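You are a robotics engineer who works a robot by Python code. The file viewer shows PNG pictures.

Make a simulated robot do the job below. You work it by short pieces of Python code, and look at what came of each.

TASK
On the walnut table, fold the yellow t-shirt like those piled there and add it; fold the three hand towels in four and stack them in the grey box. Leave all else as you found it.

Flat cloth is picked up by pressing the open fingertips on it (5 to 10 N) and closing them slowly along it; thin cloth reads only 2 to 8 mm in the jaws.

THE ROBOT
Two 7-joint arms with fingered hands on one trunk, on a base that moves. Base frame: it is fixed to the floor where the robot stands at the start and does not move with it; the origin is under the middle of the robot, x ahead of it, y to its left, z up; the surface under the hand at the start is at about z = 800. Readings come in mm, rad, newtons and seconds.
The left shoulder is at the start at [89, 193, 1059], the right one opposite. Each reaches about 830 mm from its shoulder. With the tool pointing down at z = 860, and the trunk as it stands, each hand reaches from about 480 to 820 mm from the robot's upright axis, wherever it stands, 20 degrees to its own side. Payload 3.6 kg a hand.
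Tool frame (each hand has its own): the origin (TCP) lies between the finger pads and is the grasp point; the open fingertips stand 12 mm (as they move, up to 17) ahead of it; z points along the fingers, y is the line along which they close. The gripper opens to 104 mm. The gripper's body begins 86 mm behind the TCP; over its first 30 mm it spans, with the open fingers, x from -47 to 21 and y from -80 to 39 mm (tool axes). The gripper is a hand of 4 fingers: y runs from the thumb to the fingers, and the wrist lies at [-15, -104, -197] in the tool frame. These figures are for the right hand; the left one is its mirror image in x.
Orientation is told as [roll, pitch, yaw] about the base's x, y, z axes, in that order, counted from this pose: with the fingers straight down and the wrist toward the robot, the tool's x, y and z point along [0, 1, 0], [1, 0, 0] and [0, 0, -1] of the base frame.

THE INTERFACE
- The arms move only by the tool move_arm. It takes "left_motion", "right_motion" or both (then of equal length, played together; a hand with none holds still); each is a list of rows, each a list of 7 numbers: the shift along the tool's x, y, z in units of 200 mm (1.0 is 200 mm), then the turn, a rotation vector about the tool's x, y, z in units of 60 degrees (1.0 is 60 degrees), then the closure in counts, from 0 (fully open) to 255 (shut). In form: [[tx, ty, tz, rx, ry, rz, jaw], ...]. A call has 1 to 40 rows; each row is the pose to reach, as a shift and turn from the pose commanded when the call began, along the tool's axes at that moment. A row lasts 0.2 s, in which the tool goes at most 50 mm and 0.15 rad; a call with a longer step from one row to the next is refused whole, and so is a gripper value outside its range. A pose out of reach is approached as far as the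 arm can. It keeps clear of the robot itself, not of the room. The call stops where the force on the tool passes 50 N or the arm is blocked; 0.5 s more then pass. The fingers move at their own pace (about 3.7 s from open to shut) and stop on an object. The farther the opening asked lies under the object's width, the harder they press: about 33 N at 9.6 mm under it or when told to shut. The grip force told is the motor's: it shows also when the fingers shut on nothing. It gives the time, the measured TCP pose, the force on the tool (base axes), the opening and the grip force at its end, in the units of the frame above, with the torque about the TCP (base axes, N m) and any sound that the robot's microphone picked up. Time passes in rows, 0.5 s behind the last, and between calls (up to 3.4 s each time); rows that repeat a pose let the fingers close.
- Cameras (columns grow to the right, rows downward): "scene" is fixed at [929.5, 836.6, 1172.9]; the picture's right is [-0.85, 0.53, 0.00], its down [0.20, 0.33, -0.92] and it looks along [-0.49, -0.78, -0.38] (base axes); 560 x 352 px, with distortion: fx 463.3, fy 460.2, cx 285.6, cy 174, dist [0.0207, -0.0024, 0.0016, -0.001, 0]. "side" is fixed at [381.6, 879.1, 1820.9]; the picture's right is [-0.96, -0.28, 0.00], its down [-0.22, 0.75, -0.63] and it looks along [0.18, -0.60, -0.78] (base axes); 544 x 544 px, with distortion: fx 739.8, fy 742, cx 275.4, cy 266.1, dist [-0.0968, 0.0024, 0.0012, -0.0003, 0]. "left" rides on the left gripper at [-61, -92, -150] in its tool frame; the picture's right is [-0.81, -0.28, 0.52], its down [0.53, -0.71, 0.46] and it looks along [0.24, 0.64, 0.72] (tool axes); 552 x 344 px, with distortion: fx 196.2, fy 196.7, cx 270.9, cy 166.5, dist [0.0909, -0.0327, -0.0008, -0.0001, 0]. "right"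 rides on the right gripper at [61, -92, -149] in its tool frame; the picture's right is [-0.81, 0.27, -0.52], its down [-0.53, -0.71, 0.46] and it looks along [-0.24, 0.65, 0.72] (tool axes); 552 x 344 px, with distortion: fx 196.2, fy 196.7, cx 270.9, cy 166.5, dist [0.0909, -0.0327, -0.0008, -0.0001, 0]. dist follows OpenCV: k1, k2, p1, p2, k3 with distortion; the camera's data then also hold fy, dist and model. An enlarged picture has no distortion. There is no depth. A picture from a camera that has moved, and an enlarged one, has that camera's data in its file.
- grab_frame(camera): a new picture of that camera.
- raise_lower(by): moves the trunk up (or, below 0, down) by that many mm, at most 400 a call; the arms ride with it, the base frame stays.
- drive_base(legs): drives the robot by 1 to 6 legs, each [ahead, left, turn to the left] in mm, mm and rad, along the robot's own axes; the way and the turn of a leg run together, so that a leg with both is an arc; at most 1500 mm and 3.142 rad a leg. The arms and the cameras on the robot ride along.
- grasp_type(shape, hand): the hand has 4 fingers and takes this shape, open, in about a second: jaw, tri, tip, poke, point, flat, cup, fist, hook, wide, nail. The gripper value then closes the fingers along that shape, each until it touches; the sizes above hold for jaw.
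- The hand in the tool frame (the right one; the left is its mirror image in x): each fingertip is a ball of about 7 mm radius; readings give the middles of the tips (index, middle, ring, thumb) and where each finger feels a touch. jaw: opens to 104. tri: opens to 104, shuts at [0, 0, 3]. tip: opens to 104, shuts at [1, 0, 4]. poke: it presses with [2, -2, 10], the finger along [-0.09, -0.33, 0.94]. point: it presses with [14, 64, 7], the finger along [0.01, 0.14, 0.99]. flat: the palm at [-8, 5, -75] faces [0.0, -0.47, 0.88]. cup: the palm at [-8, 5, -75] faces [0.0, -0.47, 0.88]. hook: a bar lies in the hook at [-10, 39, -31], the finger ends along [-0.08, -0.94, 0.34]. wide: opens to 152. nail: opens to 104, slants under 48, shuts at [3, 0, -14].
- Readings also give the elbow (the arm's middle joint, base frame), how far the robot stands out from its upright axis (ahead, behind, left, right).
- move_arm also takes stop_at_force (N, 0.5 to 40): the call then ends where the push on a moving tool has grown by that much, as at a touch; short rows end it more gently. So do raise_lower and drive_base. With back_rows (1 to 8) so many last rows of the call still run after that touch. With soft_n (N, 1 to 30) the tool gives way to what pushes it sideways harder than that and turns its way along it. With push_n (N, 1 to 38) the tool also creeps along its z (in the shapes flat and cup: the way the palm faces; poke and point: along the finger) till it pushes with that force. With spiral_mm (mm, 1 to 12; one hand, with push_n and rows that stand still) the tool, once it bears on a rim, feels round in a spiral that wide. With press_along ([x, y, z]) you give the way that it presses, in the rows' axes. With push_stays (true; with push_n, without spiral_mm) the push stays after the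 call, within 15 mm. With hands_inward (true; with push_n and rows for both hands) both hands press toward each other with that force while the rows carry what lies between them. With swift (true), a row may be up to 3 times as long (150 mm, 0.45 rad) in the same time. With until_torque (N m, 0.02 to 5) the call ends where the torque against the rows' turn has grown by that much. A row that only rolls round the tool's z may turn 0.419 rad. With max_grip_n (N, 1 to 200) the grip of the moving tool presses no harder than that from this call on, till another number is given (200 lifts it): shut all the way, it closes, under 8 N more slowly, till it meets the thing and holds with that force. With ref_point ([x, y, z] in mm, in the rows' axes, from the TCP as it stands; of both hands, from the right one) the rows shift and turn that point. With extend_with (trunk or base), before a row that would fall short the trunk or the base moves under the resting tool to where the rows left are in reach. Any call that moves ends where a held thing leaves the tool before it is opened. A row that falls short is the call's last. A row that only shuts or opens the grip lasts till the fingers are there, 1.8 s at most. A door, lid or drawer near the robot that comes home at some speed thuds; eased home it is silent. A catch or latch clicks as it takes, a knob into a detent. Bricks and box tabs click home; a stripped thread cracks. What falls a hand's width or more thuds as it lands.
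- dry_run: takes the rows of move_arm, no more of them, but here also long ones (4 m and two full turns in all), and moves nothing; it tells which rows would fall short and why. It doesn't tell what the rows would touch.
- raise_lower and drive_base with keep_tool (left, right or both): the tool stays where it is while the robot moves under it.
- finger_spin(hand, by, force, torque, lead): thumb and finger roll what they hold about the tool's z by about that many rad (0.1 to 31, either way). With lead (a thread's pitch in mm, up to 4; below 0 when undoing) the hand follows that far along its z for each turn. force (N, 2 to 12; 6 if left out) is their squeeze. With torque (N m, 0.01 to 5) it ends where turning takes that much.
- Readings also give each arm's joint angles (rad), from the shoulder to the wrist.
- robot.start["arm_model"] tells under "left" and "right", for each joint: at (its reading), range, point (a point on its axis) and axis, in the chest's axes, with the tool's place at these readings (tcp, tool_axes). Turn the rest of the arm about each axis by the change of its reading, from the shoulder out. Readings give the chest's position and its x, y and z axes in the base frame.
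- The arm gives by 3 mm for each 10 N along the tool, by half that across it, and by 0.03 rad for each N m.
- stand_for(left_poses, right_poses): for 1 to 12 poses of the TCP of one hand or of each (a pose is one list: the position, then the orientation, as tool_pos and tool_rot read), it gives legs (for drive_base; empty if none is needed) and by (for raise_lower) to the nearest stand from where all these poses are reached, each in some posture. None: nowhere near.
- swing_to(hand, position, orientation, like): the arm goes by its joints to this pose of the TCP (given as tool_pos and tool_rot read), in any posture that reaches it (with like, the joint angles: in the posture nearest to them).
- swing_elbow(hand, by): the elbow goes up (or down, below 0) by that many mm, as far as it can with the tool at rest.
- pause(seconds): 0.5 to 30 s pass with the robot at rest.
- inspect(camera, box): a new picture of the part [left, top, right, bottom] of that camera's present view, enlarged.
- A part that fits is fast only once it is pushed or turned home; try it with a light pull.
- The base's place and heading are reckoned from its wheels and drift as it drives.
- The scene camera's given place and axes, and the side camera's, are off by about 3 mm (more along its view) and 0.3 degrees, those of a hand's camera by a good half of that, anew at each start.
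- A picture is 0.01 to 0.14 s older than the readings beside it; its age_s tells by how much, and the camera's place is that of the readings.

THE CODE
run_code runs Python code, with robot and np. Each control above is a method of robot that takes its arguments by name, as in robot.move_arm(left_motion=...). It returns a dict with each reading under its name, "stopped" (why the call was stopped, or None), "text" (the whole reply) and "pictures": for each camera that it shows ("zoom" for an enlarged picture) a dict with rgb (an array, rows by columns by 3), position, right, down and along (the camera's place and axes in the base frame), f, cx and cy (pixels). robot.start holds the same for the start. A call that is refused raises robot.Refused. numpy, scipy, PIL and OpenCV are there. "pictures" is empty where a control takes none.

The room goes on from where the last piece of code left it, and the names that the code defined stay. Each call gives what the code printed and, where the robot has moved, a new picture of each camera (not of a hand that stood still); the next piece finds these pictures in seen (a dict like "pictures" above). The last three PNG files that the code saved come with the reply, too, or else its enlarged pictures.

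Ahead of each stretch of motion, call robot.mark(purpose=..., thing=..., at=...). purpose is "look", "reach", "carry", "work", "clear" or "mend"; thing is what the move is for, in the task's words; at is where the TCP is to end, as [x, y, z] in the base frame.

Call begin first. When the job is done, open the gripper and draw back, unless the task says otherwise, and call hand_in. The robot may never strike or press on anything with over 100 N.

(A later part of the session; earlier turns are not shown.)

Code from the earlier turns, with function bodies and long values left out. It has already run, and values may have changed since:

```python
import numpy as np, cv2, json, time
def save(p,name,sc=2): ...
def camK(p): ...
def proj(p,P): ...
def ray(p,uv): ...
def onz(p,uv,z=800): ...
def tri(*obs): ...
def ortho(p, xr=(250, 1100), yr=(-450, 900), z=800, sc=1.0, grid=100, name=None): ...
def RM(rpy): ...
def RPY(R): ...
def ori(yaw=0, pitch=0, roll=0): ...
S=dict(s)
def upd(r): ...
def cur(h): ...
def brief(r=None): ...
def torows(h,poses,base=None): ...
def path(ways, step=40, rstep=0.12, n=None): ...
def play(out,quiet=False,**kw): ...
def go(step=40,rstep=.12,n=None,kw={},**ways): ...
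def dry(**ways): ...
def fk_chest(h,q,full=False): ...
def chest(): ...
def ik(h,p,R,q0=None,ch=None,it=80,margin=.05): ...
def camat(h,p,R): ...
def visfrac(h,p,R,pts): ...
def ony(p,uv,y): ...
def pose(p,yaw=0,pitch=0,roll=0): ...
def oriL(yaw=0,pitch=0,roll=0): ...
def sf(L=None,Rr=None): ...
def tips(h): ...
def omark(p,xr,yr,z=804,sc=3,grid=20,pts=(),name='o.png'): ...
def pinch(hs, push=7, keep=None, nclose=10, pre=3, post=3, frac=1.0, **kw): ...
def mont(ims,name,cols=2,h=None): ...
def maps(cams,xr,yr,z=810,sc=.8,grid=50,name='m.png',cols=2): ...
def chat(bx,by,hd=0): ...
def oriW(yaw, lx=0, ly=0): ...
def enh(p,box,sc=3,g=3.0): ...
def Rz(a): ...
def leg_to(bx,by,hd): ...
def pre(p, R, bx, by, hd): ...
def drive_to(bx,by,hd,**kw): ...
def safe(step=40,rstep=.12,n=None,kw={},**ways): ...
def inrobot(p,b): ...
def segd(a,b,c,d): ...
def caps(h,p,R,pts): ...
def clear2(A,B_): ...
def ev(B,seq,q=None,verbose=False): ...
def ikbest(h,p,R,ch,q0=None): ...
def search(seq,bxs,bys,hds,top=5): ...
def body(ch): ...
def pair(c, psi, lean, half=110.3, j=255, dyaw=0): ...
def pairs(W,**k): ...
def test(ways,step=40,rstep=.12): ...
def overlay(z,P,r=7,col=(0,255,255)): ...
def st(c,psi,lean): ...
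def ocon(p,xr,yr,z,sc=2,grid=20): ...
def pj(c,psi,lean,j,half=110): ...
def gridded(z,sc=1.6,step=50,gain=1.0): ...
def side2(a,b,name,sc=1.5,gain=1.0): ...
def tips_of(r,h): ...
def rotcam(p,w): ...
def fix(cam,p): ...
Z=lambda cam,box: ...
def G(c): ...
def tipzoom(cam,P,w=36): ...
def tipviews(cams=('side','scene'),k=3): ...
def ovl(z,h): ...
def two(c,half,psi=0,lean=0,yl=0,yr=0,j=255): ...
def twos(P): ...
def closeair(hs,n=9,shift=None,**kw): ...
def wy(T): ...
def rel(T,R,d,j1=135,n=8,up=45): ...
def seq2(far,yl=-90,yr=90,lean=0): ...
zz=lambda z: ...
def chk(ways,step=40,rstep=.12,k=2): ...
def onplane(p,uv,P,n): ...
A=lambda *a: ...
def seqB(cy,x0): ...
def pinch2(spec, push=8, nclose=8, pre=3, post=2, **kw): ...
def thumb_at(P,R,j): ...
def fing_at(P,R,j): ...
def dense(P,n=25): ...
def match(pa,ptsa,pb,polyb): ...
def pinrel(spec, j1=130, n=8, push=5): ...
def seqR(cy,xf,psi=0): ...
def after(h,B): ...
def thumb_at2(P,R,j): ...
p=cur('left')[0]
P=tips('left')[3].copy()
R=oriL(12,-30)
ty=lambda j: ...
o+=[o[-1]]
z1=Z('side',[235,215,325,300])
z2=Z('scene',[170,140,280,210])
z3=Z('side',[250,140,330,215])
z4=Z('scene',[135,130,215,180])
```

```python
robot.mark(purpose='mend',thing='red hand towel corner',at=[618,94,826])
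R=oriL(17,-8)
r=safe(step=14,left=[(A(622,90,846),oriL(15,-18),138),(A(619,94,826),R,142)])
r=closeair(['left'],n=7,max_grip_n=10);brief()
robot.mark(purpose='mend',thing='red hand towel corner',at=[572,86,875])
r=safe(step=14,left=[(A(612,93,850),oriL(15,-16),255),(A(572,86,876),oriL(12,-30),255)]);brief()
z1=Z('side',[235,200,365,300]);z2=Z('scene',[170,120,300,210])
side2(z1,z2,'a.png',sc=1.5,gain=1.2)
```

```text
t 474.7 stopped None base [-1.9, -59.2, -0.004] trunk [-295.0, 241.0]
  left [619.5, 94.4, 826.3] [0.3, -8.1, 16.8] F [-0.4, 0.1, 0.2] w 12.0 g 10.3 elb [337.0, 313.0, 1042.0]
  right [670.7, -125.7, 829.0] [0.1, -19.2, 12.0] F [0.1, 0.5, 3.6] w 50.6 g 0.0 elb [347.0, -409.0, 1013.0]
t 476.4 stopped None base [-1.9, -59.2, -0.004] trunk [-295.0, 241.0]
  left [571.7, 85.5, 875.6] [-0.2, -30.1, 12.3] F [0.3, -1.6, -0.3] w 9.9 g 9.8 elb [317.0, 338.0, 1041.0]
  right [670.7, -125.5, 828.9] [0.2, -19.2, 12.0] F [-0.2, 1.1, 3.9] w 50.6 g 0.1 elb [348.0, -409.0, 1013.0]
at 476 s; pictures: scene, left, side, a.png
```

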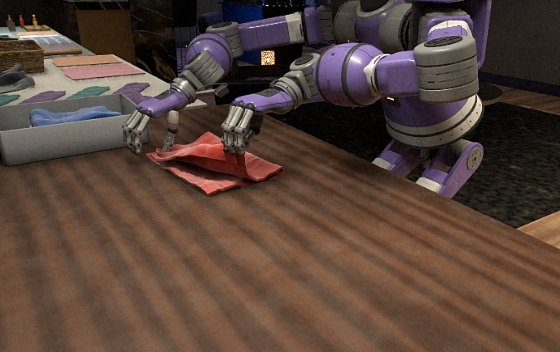

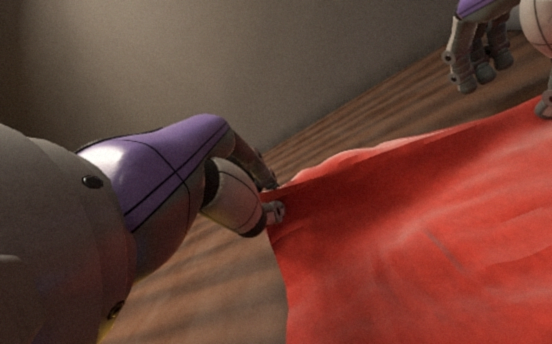

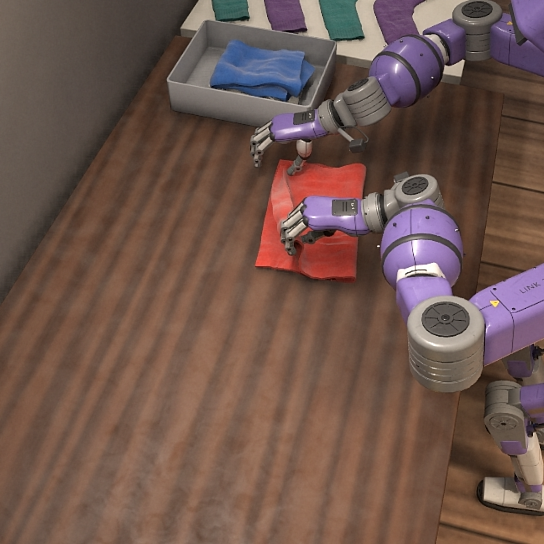

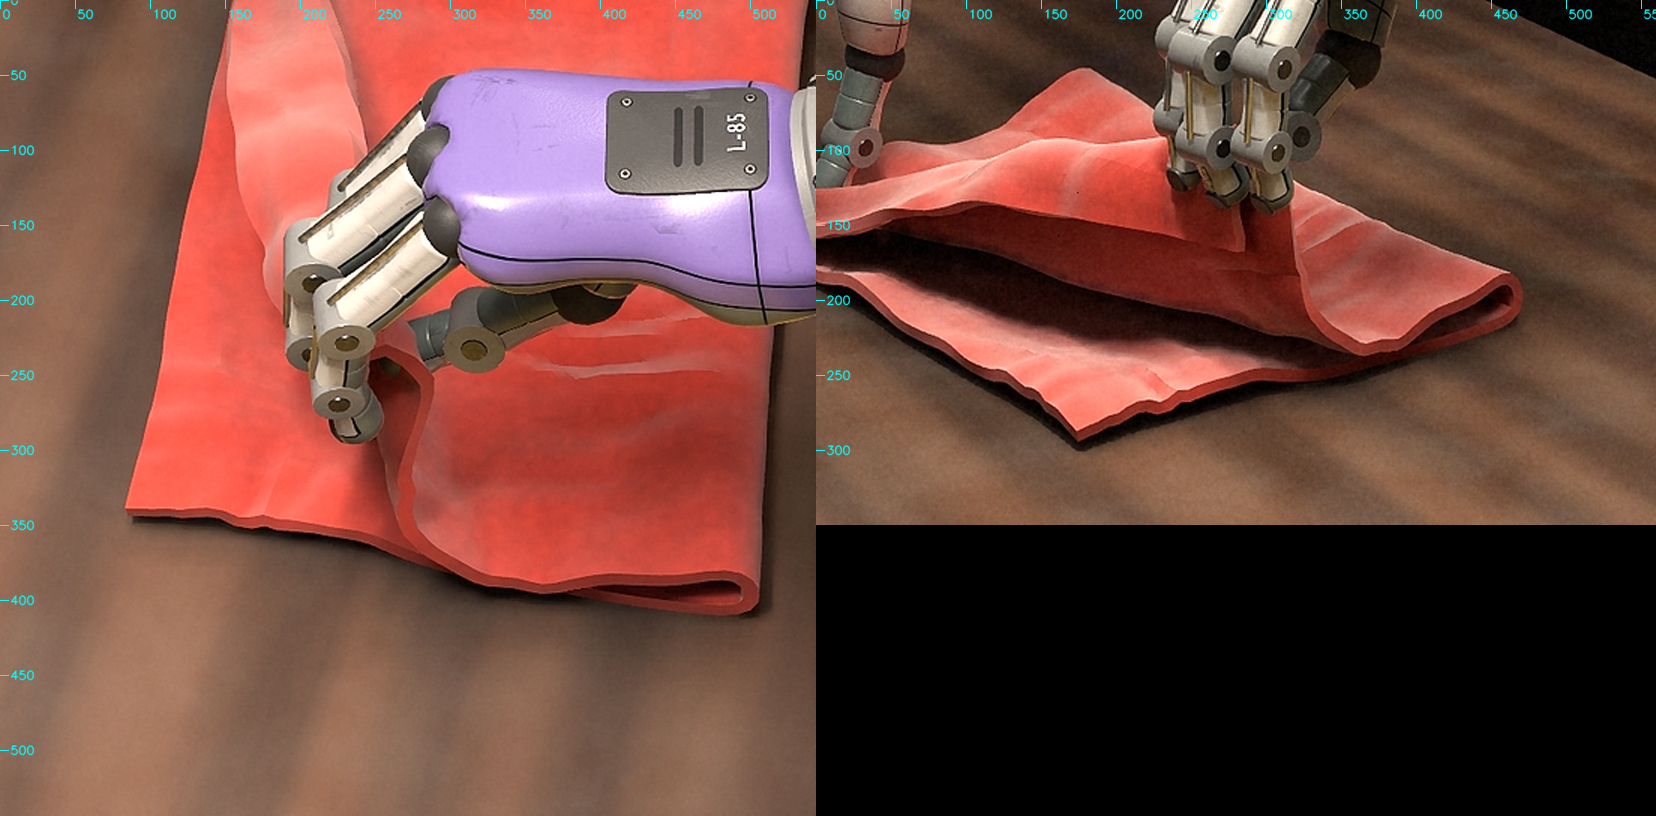

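```python
robot.mark(purpose='mend',thing='red hand towel corner',at=[645,-132,819])
P=tips('right')[3]+zz(0.8);print(P,S['right_fingertips'])
ty=lambda j:np.interp(j,[130,235,255],[S['right_fingertips'][3][1],-10,-6])
o=[]
for i in range(1,9):
    u=i/8;j=130+125*u;R=oriL(12,-19+9*min(1,2*u))
    o.append((P-R@[0,ty(j),2.3],R,j))
o+=[o[-1]]*3
r=play({'right':o},quiet=True,max_grip_n=12);brief()
print(np.round(tips('right')))
z3=Z('side',[250,130,330,205]);z4=Z('scene',[130,120,210,175])
side2(z3,z4,'b.png',sc=1.5,gain=1.2)
```

```text
[ 640.33290183 -132.03410816  815.81566425] [[6.4, 32.3, 4.0], [-10.4, 31.2, 4.0], [-28.3, 33.1, -0.1], [-0.1, -33.9, 2.9]]
t 479.0 stopped None base [-1.9, -59.2, -0.004] trunk [-295.0, 241.0]
  left [571.8, 85.7, 875.6] [-0.1, -30.0, 12.3] F [0.1, -1.5, -0.4] w 9.2 g 9.8 elb [317.0, 338.0, 1041.0]
  right [646.2, -130.8, 820.3] [0.0, -9.9, 12.1] F [0.9, 2.0, 5.1] w 0.0 g 12.3 elb [349.0, -409.0, 1024.0]
[[ 650. -124.  816.]
 [ 655. -141.  815.]
 [ 651. -159.  819.]
 [ 637. -132.  814.]]
at 479 s; pictures: scene, right, side, b.png
```

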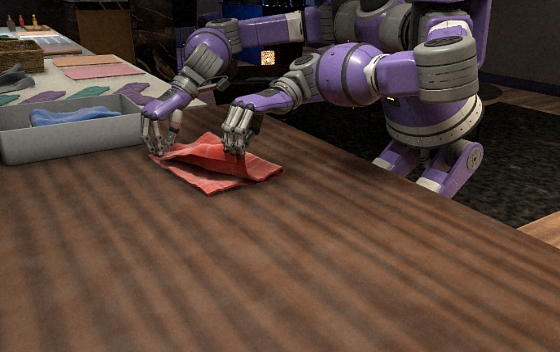

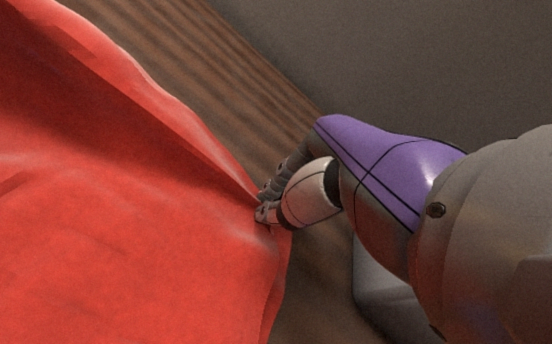

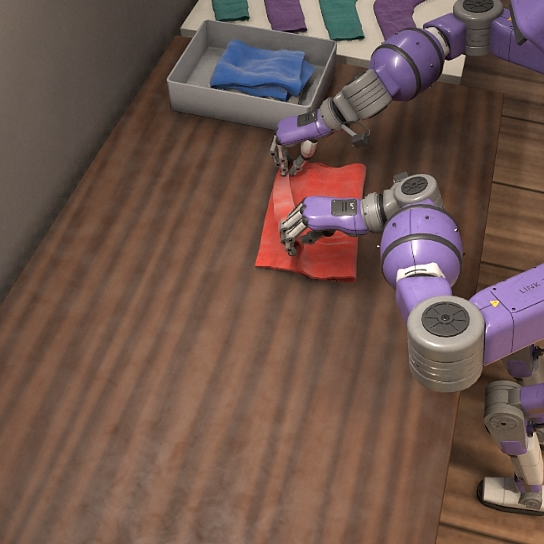

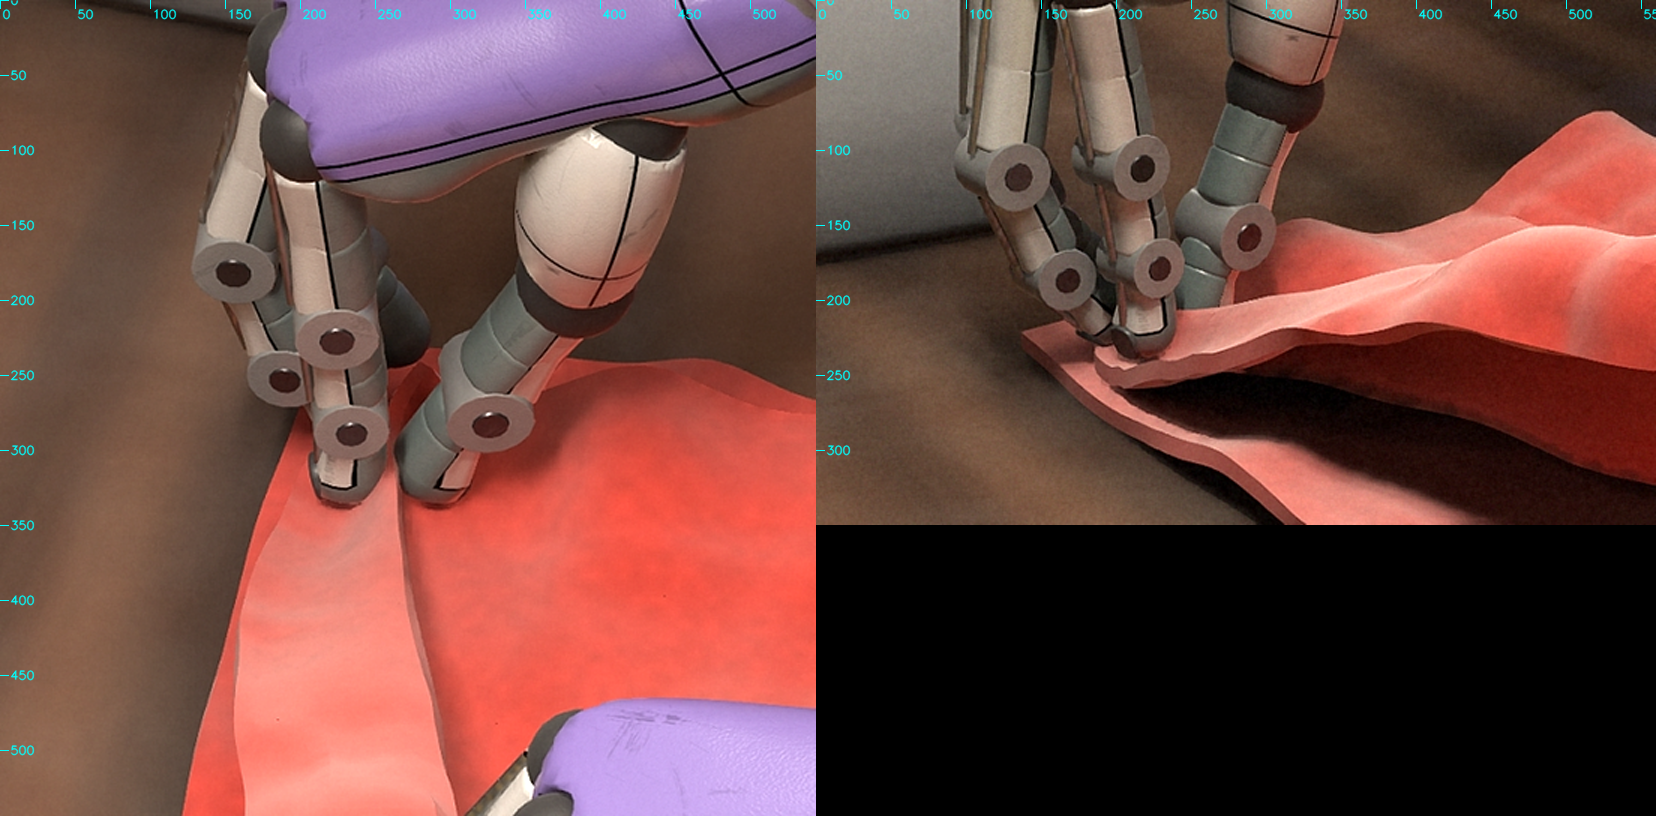

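```python
robot.mark(purpose='mend',thing='red hand towel',at=[590,-25,875])
r=safe(step=14,left=[(A(568,81,878),oriL(12,-28),255),(A(552,76,890),oriL(12,-24),255)],right=[(A(643,-130,835),oriL(12,-12),255),(A(620,-133,872),oriL(12,-18),255)]);brief()
z3=Z('side',[240,120,380,300]);z4=Z('scene',[130,100,300,205])
side2(z3,z4,'b.png',sc=1.5,gain=1.2)
```

```text
t 480.6 stopped None base [-1.9, -59.3, -0.004] trunk [-295.0, 241.0]
  left [552.0, 76.5, 890.0] [0.0, -23.9, 11.8] F [-0.3, -0.2, 0.3] w 9.4 g 10.0 elb [318.0, 338.0, 1053.0]
  right [619.6, -133.7, 869.6] [0.0, -18.0, 11.7] F [0.2, 0.2, 0.2] w 0.0 g 12.3 elb [332.0, -438.0, 1036.0]
at 481 s; pictures: scene, right, left, side, b.png
```

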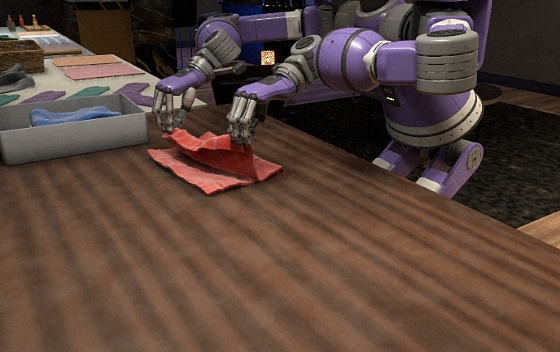

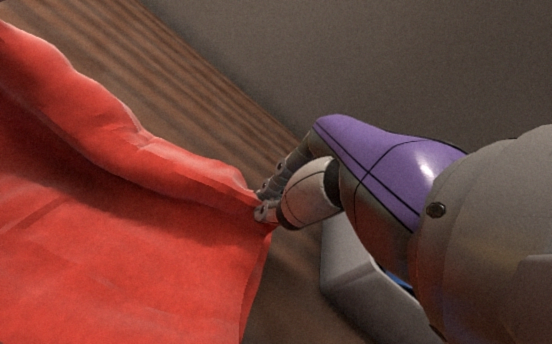

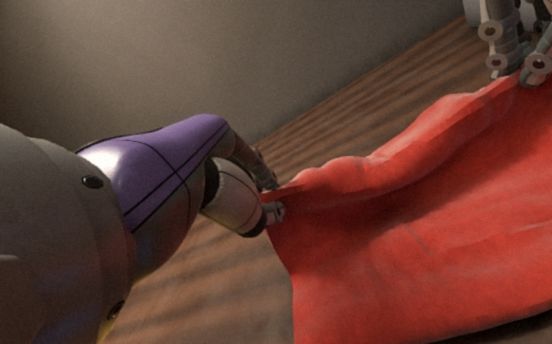

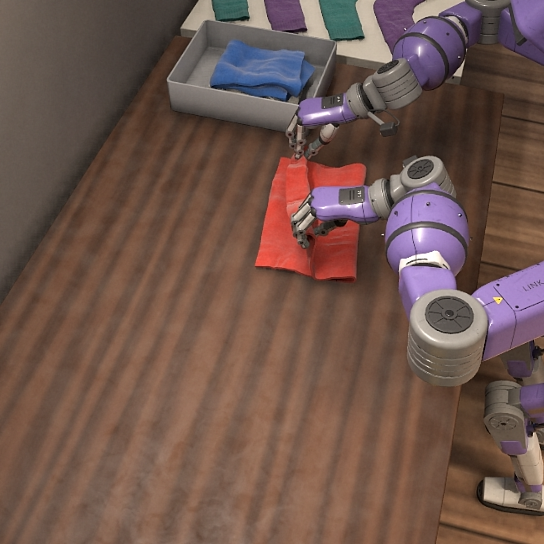

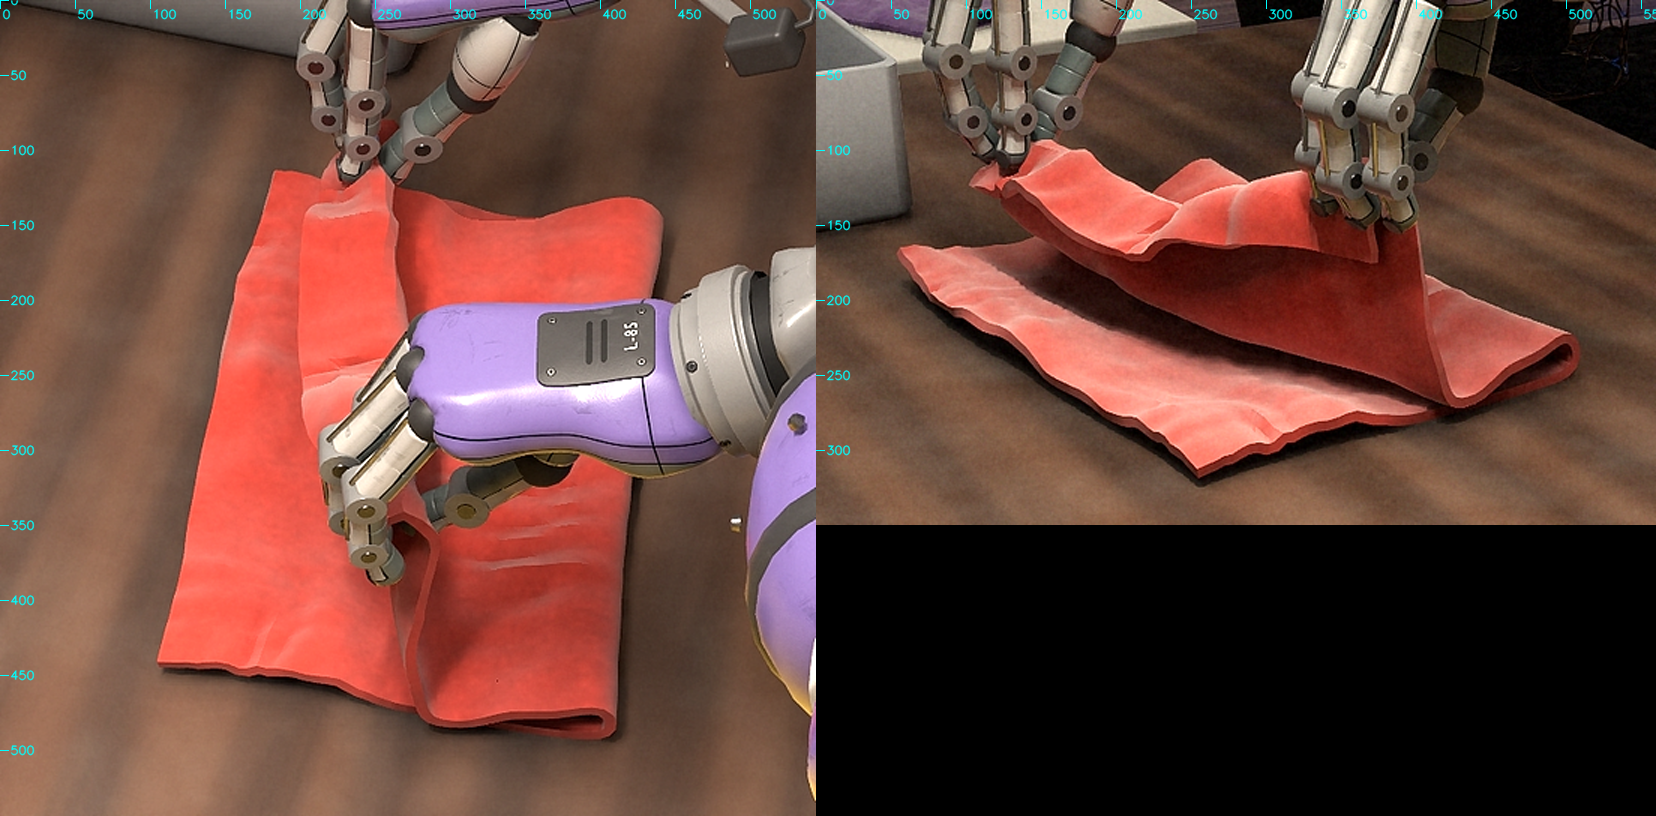

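```python
W={'left':[(A(512,73,932),oriL(11,-16),255),(A(476,70,948),oriL(9,-10),255),(A(450,66,934),oriL(8,-6),255)],
   'right':[(A(572,-141,942),oriL(11,-14),255),(A(522,-149,974),oriL(9,-10),255),(A(487,-155,958),oriL(8,-8),255)]}
print([round(np.linalg.norm(a[0]-b[0])) for a,b in zip(W['left'],W['right'])])
c=chk(W,step=16,k=1);print(c)
if c[1][1]>20:
    robot.mark(purpose='mend',thing='red hand towel',at=[468,-45,946])
    r=safe(step=16,**W);brief()
    z3=Z('side',[240,120,400,300]);z4=Z('scene',[130,70,320,205])
    side2(z3,z4,'b.png',sc=1.5,gain=1.2)
    maps([z3,z4],(420,740),(-230,150),z=806,sc=1.8)
```

```text
[222, 225, 225]
(13, (1, 47, 977), 'every row is in reach\nleft fingertips at the last pose, as now bent (base frame): [[463.0, 61.0, 931.0], [460.0, 79.0, 932.0], [452.0, 94.0, 935.0], [444.0, 64.0, 932.0]]\nright fingertips at the last pose, as now bent (base frame): [[492.0, -146.0, 954.0], [496.0, -165.0, 953.0], [490.0, -183.0, 957.0], [478.0, -154.0, 953.0]]')
t 484.3 stopped None base [-1.9, -59.2, -0.004] trunk [-295.0, 241.0]
  left [450.0, 65.0, 933.6] [-0.1, -6.0, 8.1] F [-0.2, -0.2, 0.4] w 9.4 g 9.6 elb [306.0, 350.0, 1090.0]
  right [487.2, -155.0, 958.0] [-0.2, -7.9, 8.2] F [0.5, 0.3, -0.1] w 0.0 g 12.0 elb [305.0, -469.0, 1099.0]
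at 485 s; pictures: scene, right, left, side, b.png, m.png
```

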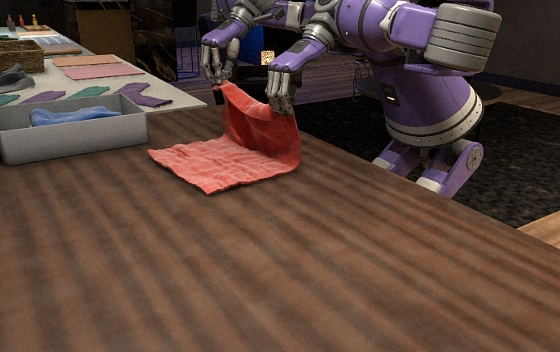

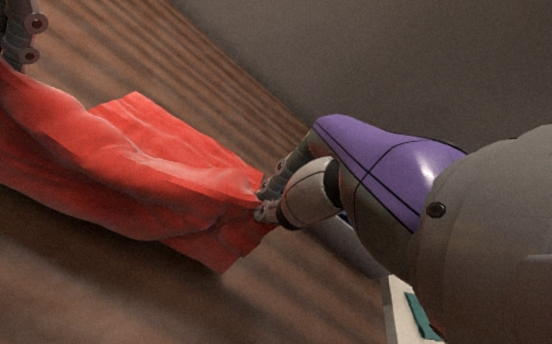

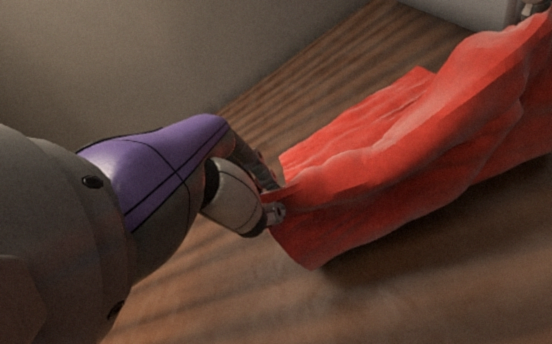

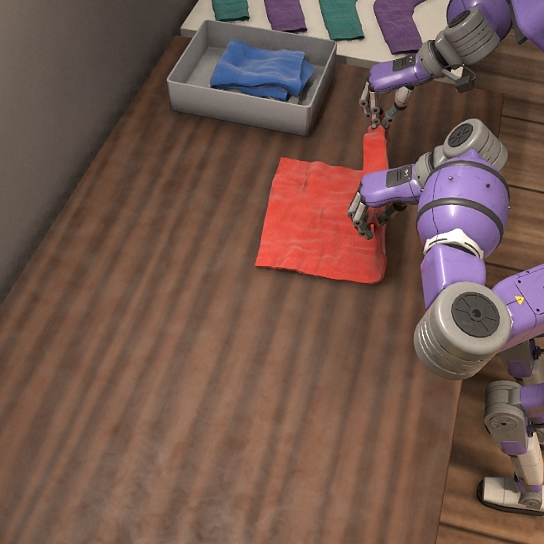

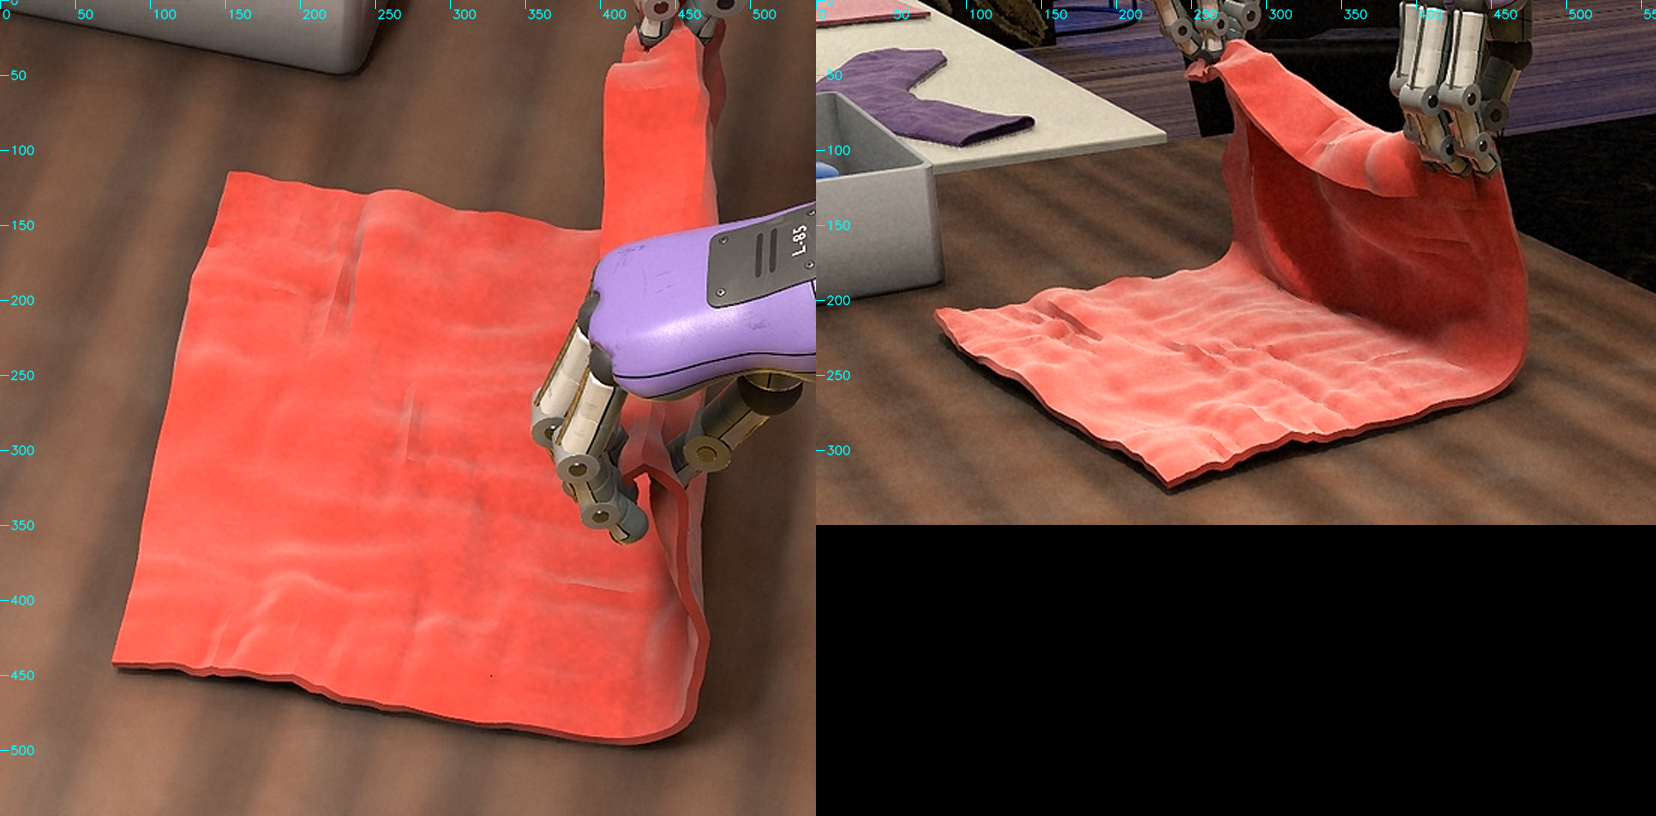

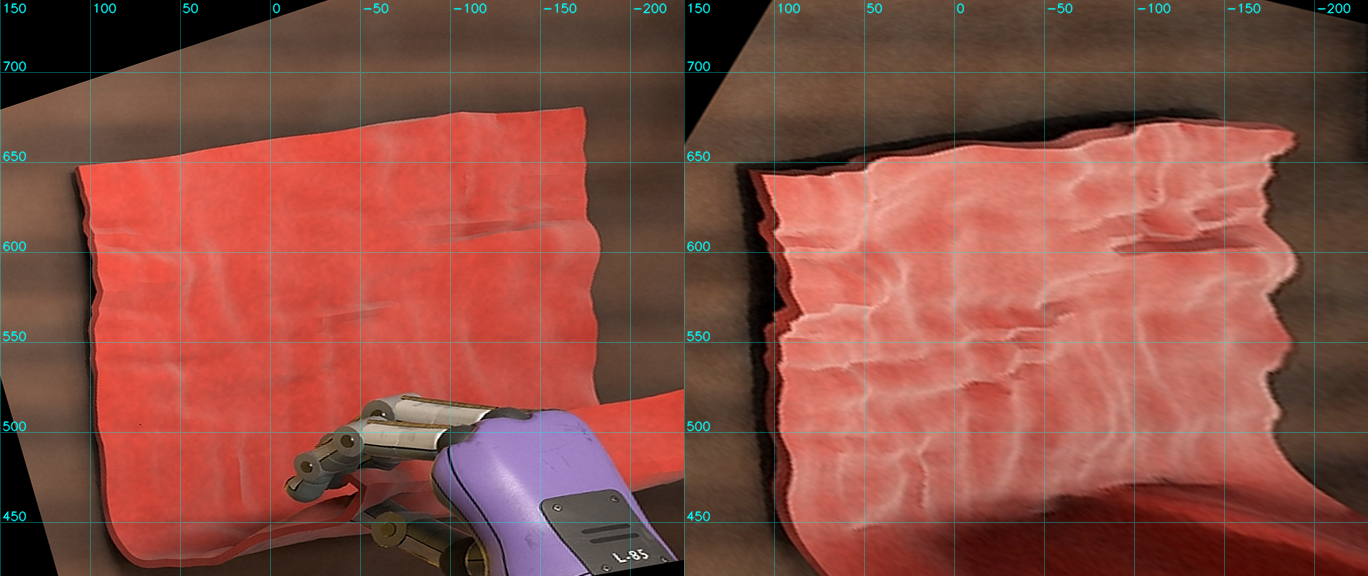

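```python
W={'left':[(A(498,70,905),oriL(10,-18),255),(A(556,78,868),oriL(12,-30),255),(A(585,82,838),oriL(12,-36),255),(A(581,82,829),oriL(12,-34),255),(A(572,81,823),oriL(12,-26),255)],
   'right':[(A(550,-148,924),oriL(10,-18),255),(A(614,-141,874),oriL(12,-26),255),(A(642,-139,838),oriL(12,-28),255),(A(644,-139,829),oriL(12,-26),255),(A(641,-138,823),oriL(12,-22),255)]}
print([round(np.linalg.norm(a[0]-b[0])) for a,b in zip(W['left'],W['right'])])
c=chk(W,step=14,k=1);print(c)
if c[1][1]>20 and c[1][2]>815:
    robot.mark(purpose='work',thing='red hand towel',at=[606,-28,823])
    r=safe(step=14,rstep=.1,**W);brief()
    z3=Z('side',[240,130,390,295]);z4=Z('scene',[135,115,305,205])
    side2(z3,z4,'b.png',sc=1.5,gain=1.2)
    z1=Z('side',[245,235,315,295]);z2=Z('scene',[180,160,260,205])
    side2(z1,z2,'a.png',sc=1.5,gain=1.2)
```

```text
[225, 227, 228, 230, 230]
(18, (1, 47, 874), 'every row is in reach\nleft fingertips at the last pose, as now bent (base frame): [[585.0, 79.0, 826.0], [580.0, 95.0, 825.0], [572.0, 111.0, 826.0], [567.0, 79.0, 820.0]]\nright fingertips at the last pose, as now bent (base frame): [[646.0, -129.0, 820.0], [652.0, -147.0, 820.0], [646.0, -165.0, 822.0], [633.0, -137.0, 816.0]]')
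t 488.9 stopped None base [-1.9, -59.2, -0.004] trunk [-295.0, 241.0]
  left [572.8, 81.9, 824.1] [0.0, -26.0, 12.1] F [0.0, -0.4, 0.9] w 9.7 g 9.7 elb [320.0, 331.0, 1024.0]
  right [640.8, -137.3, 824.0] [0.1, -22.4, 12.0] F [0.8, 0.6, 1.2] w 0.0 g 12.0 elb [330.0, -434.0, 1010.0]
at 489 s; pictures: scene, right, left, side, b.png, a.png
```

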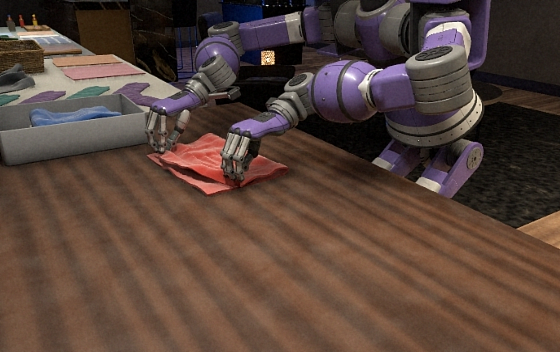

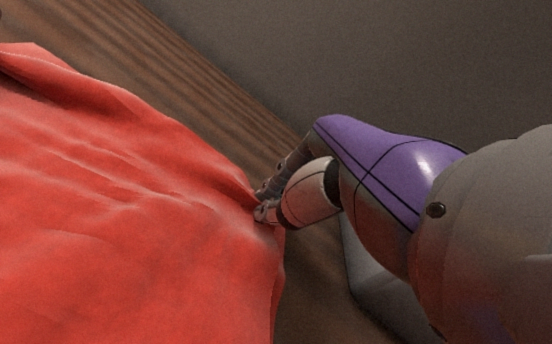

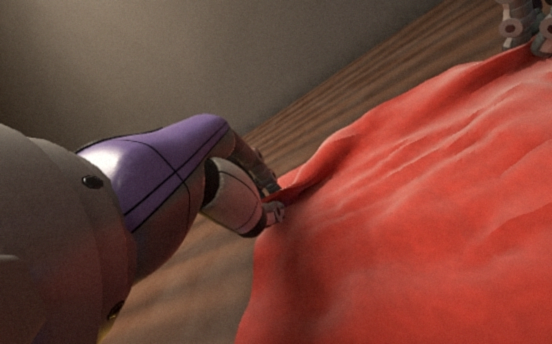

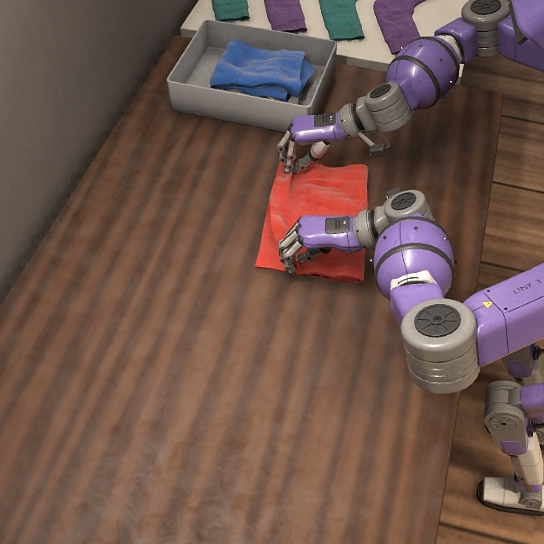

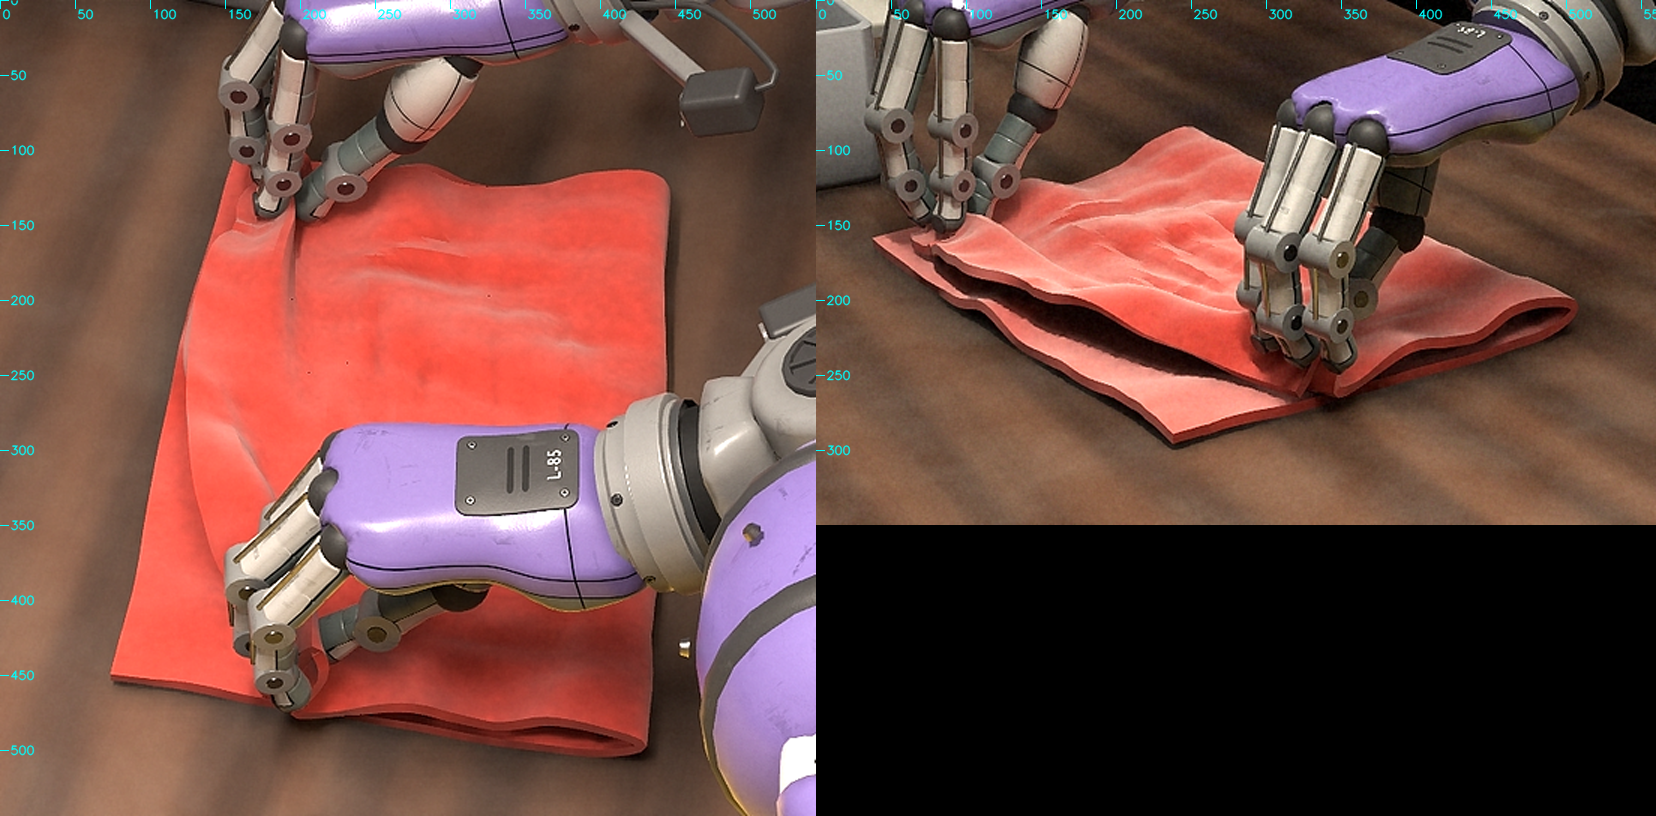

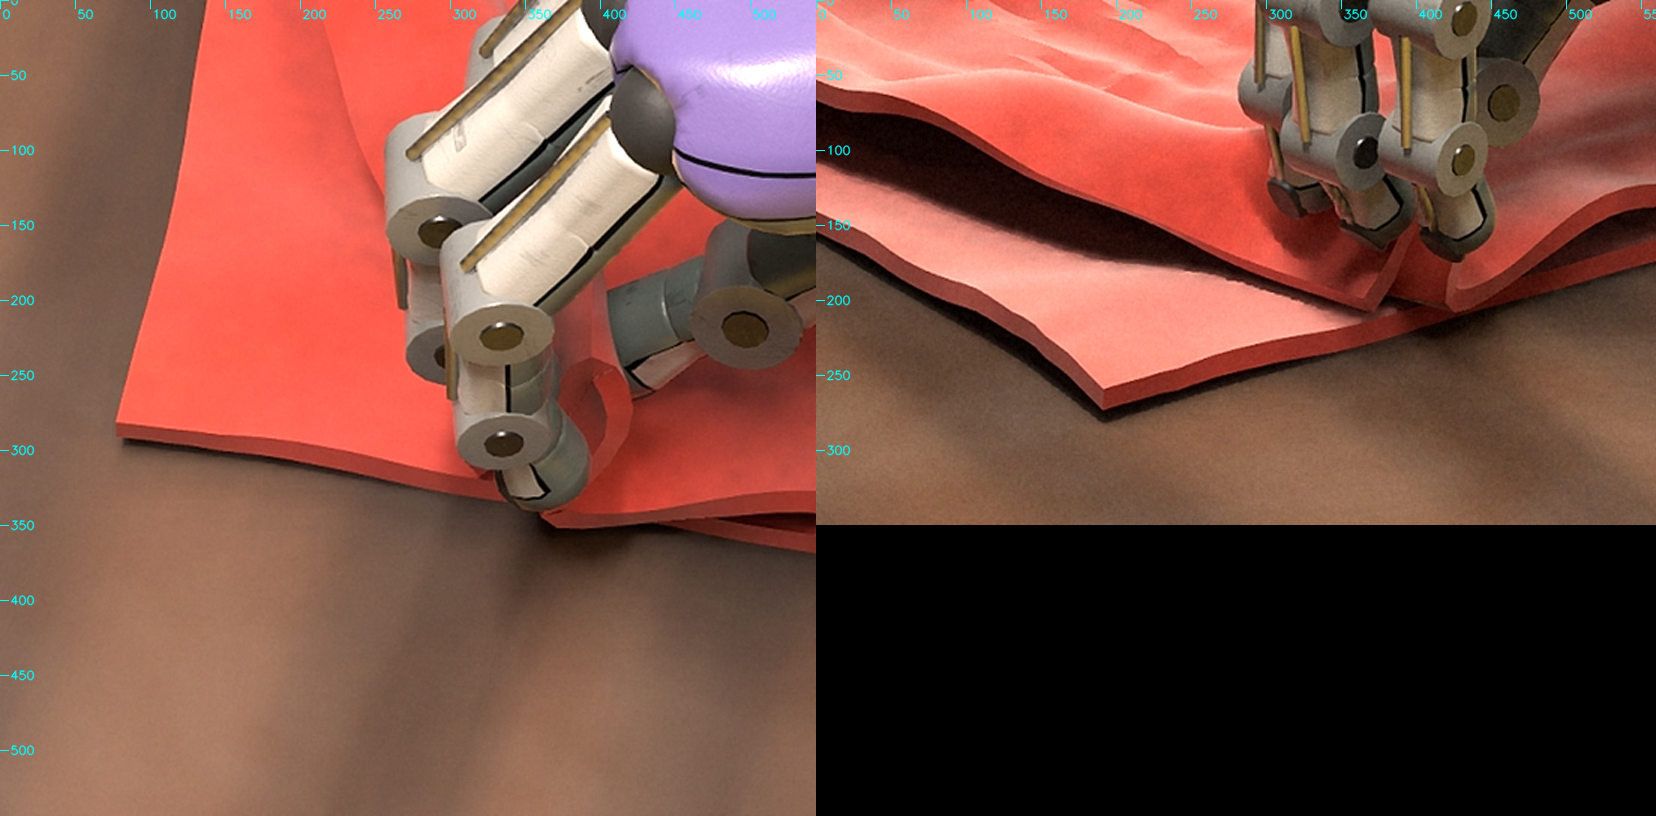

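```python
robot.mark(purpose='work',thing='red hand towel',at=[625,-25,819])
out={}
for h,j1,p0 in(('left',140,-26),('right',170,-22)):
    P=tips(h)[3].copy();t0=np.array(S[h+'_fingertips'][3]);P[2]=816.5;P[0]+=1
    w0=S[h+'_gripper_width'];o=[]
    for pt in np.linspace(p0,-3,5)[1:]:
        R=oriL(12,pt);o.append((P-R@t0,R,255))
    R=oriL(12,-3);js=255*(1-w0/104)
    for i in range(1,9):
        j=js+(j1-js)*i/8;ty_=t0[1]+(-(104*(1-j1/255)+17)/2-t0[1])*i/8
        o.append((P-R@[0,ty_,2.3]+A(i*.5,0,0),R,j))
    o.append(o[-1]);out[h]=o
r=play(out,quiet=True,push_n=4);brief()
print(np.round(tips('left')),np.round(tips('right')))
z3=Z('side',[240,130,390,295]);z4=Z('scene',[135,115,305,205])
side2(z3,z4,'b.png',sc=1.5,gain=1.2)
z1=Z('side',[245,235,315,295]);z2=Z('scene',[180,160,260,205])
side2(z1,z2,'a.png',sc=1.5,gain=1.2)
```

```text
t 492.1 stopped None base [-1.9, -59.2, -0.004] trunk [-295.0, 241.0]
  left [603.0, 86.0, 820.0] [0.0, -2.9, 12.1] F [-1.1, -0.1, 1.5] w 49.2 g 0.1 elb [333.0, 318.0, 1043.0]
  right [663.4, -132.1, 819.0] [0.1, -2.8, 12.1] F [0.2, 0.0, 4.2] w 35.6 g 0.0 elb [363.0, -386.1, 1040.0]
[[634.  86. 817.]
 [630. 103. 817.]
 [628. 120. 821.]
 [569.  78. 815.]] [[ 685. -121.  817.]
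 [ 689. -137.  816.]
 [ 694. -154.  819.]
 [ 635. -137.  814.]]
at 493 s; pictures: scene, right, left, side, b.png, a.png
```

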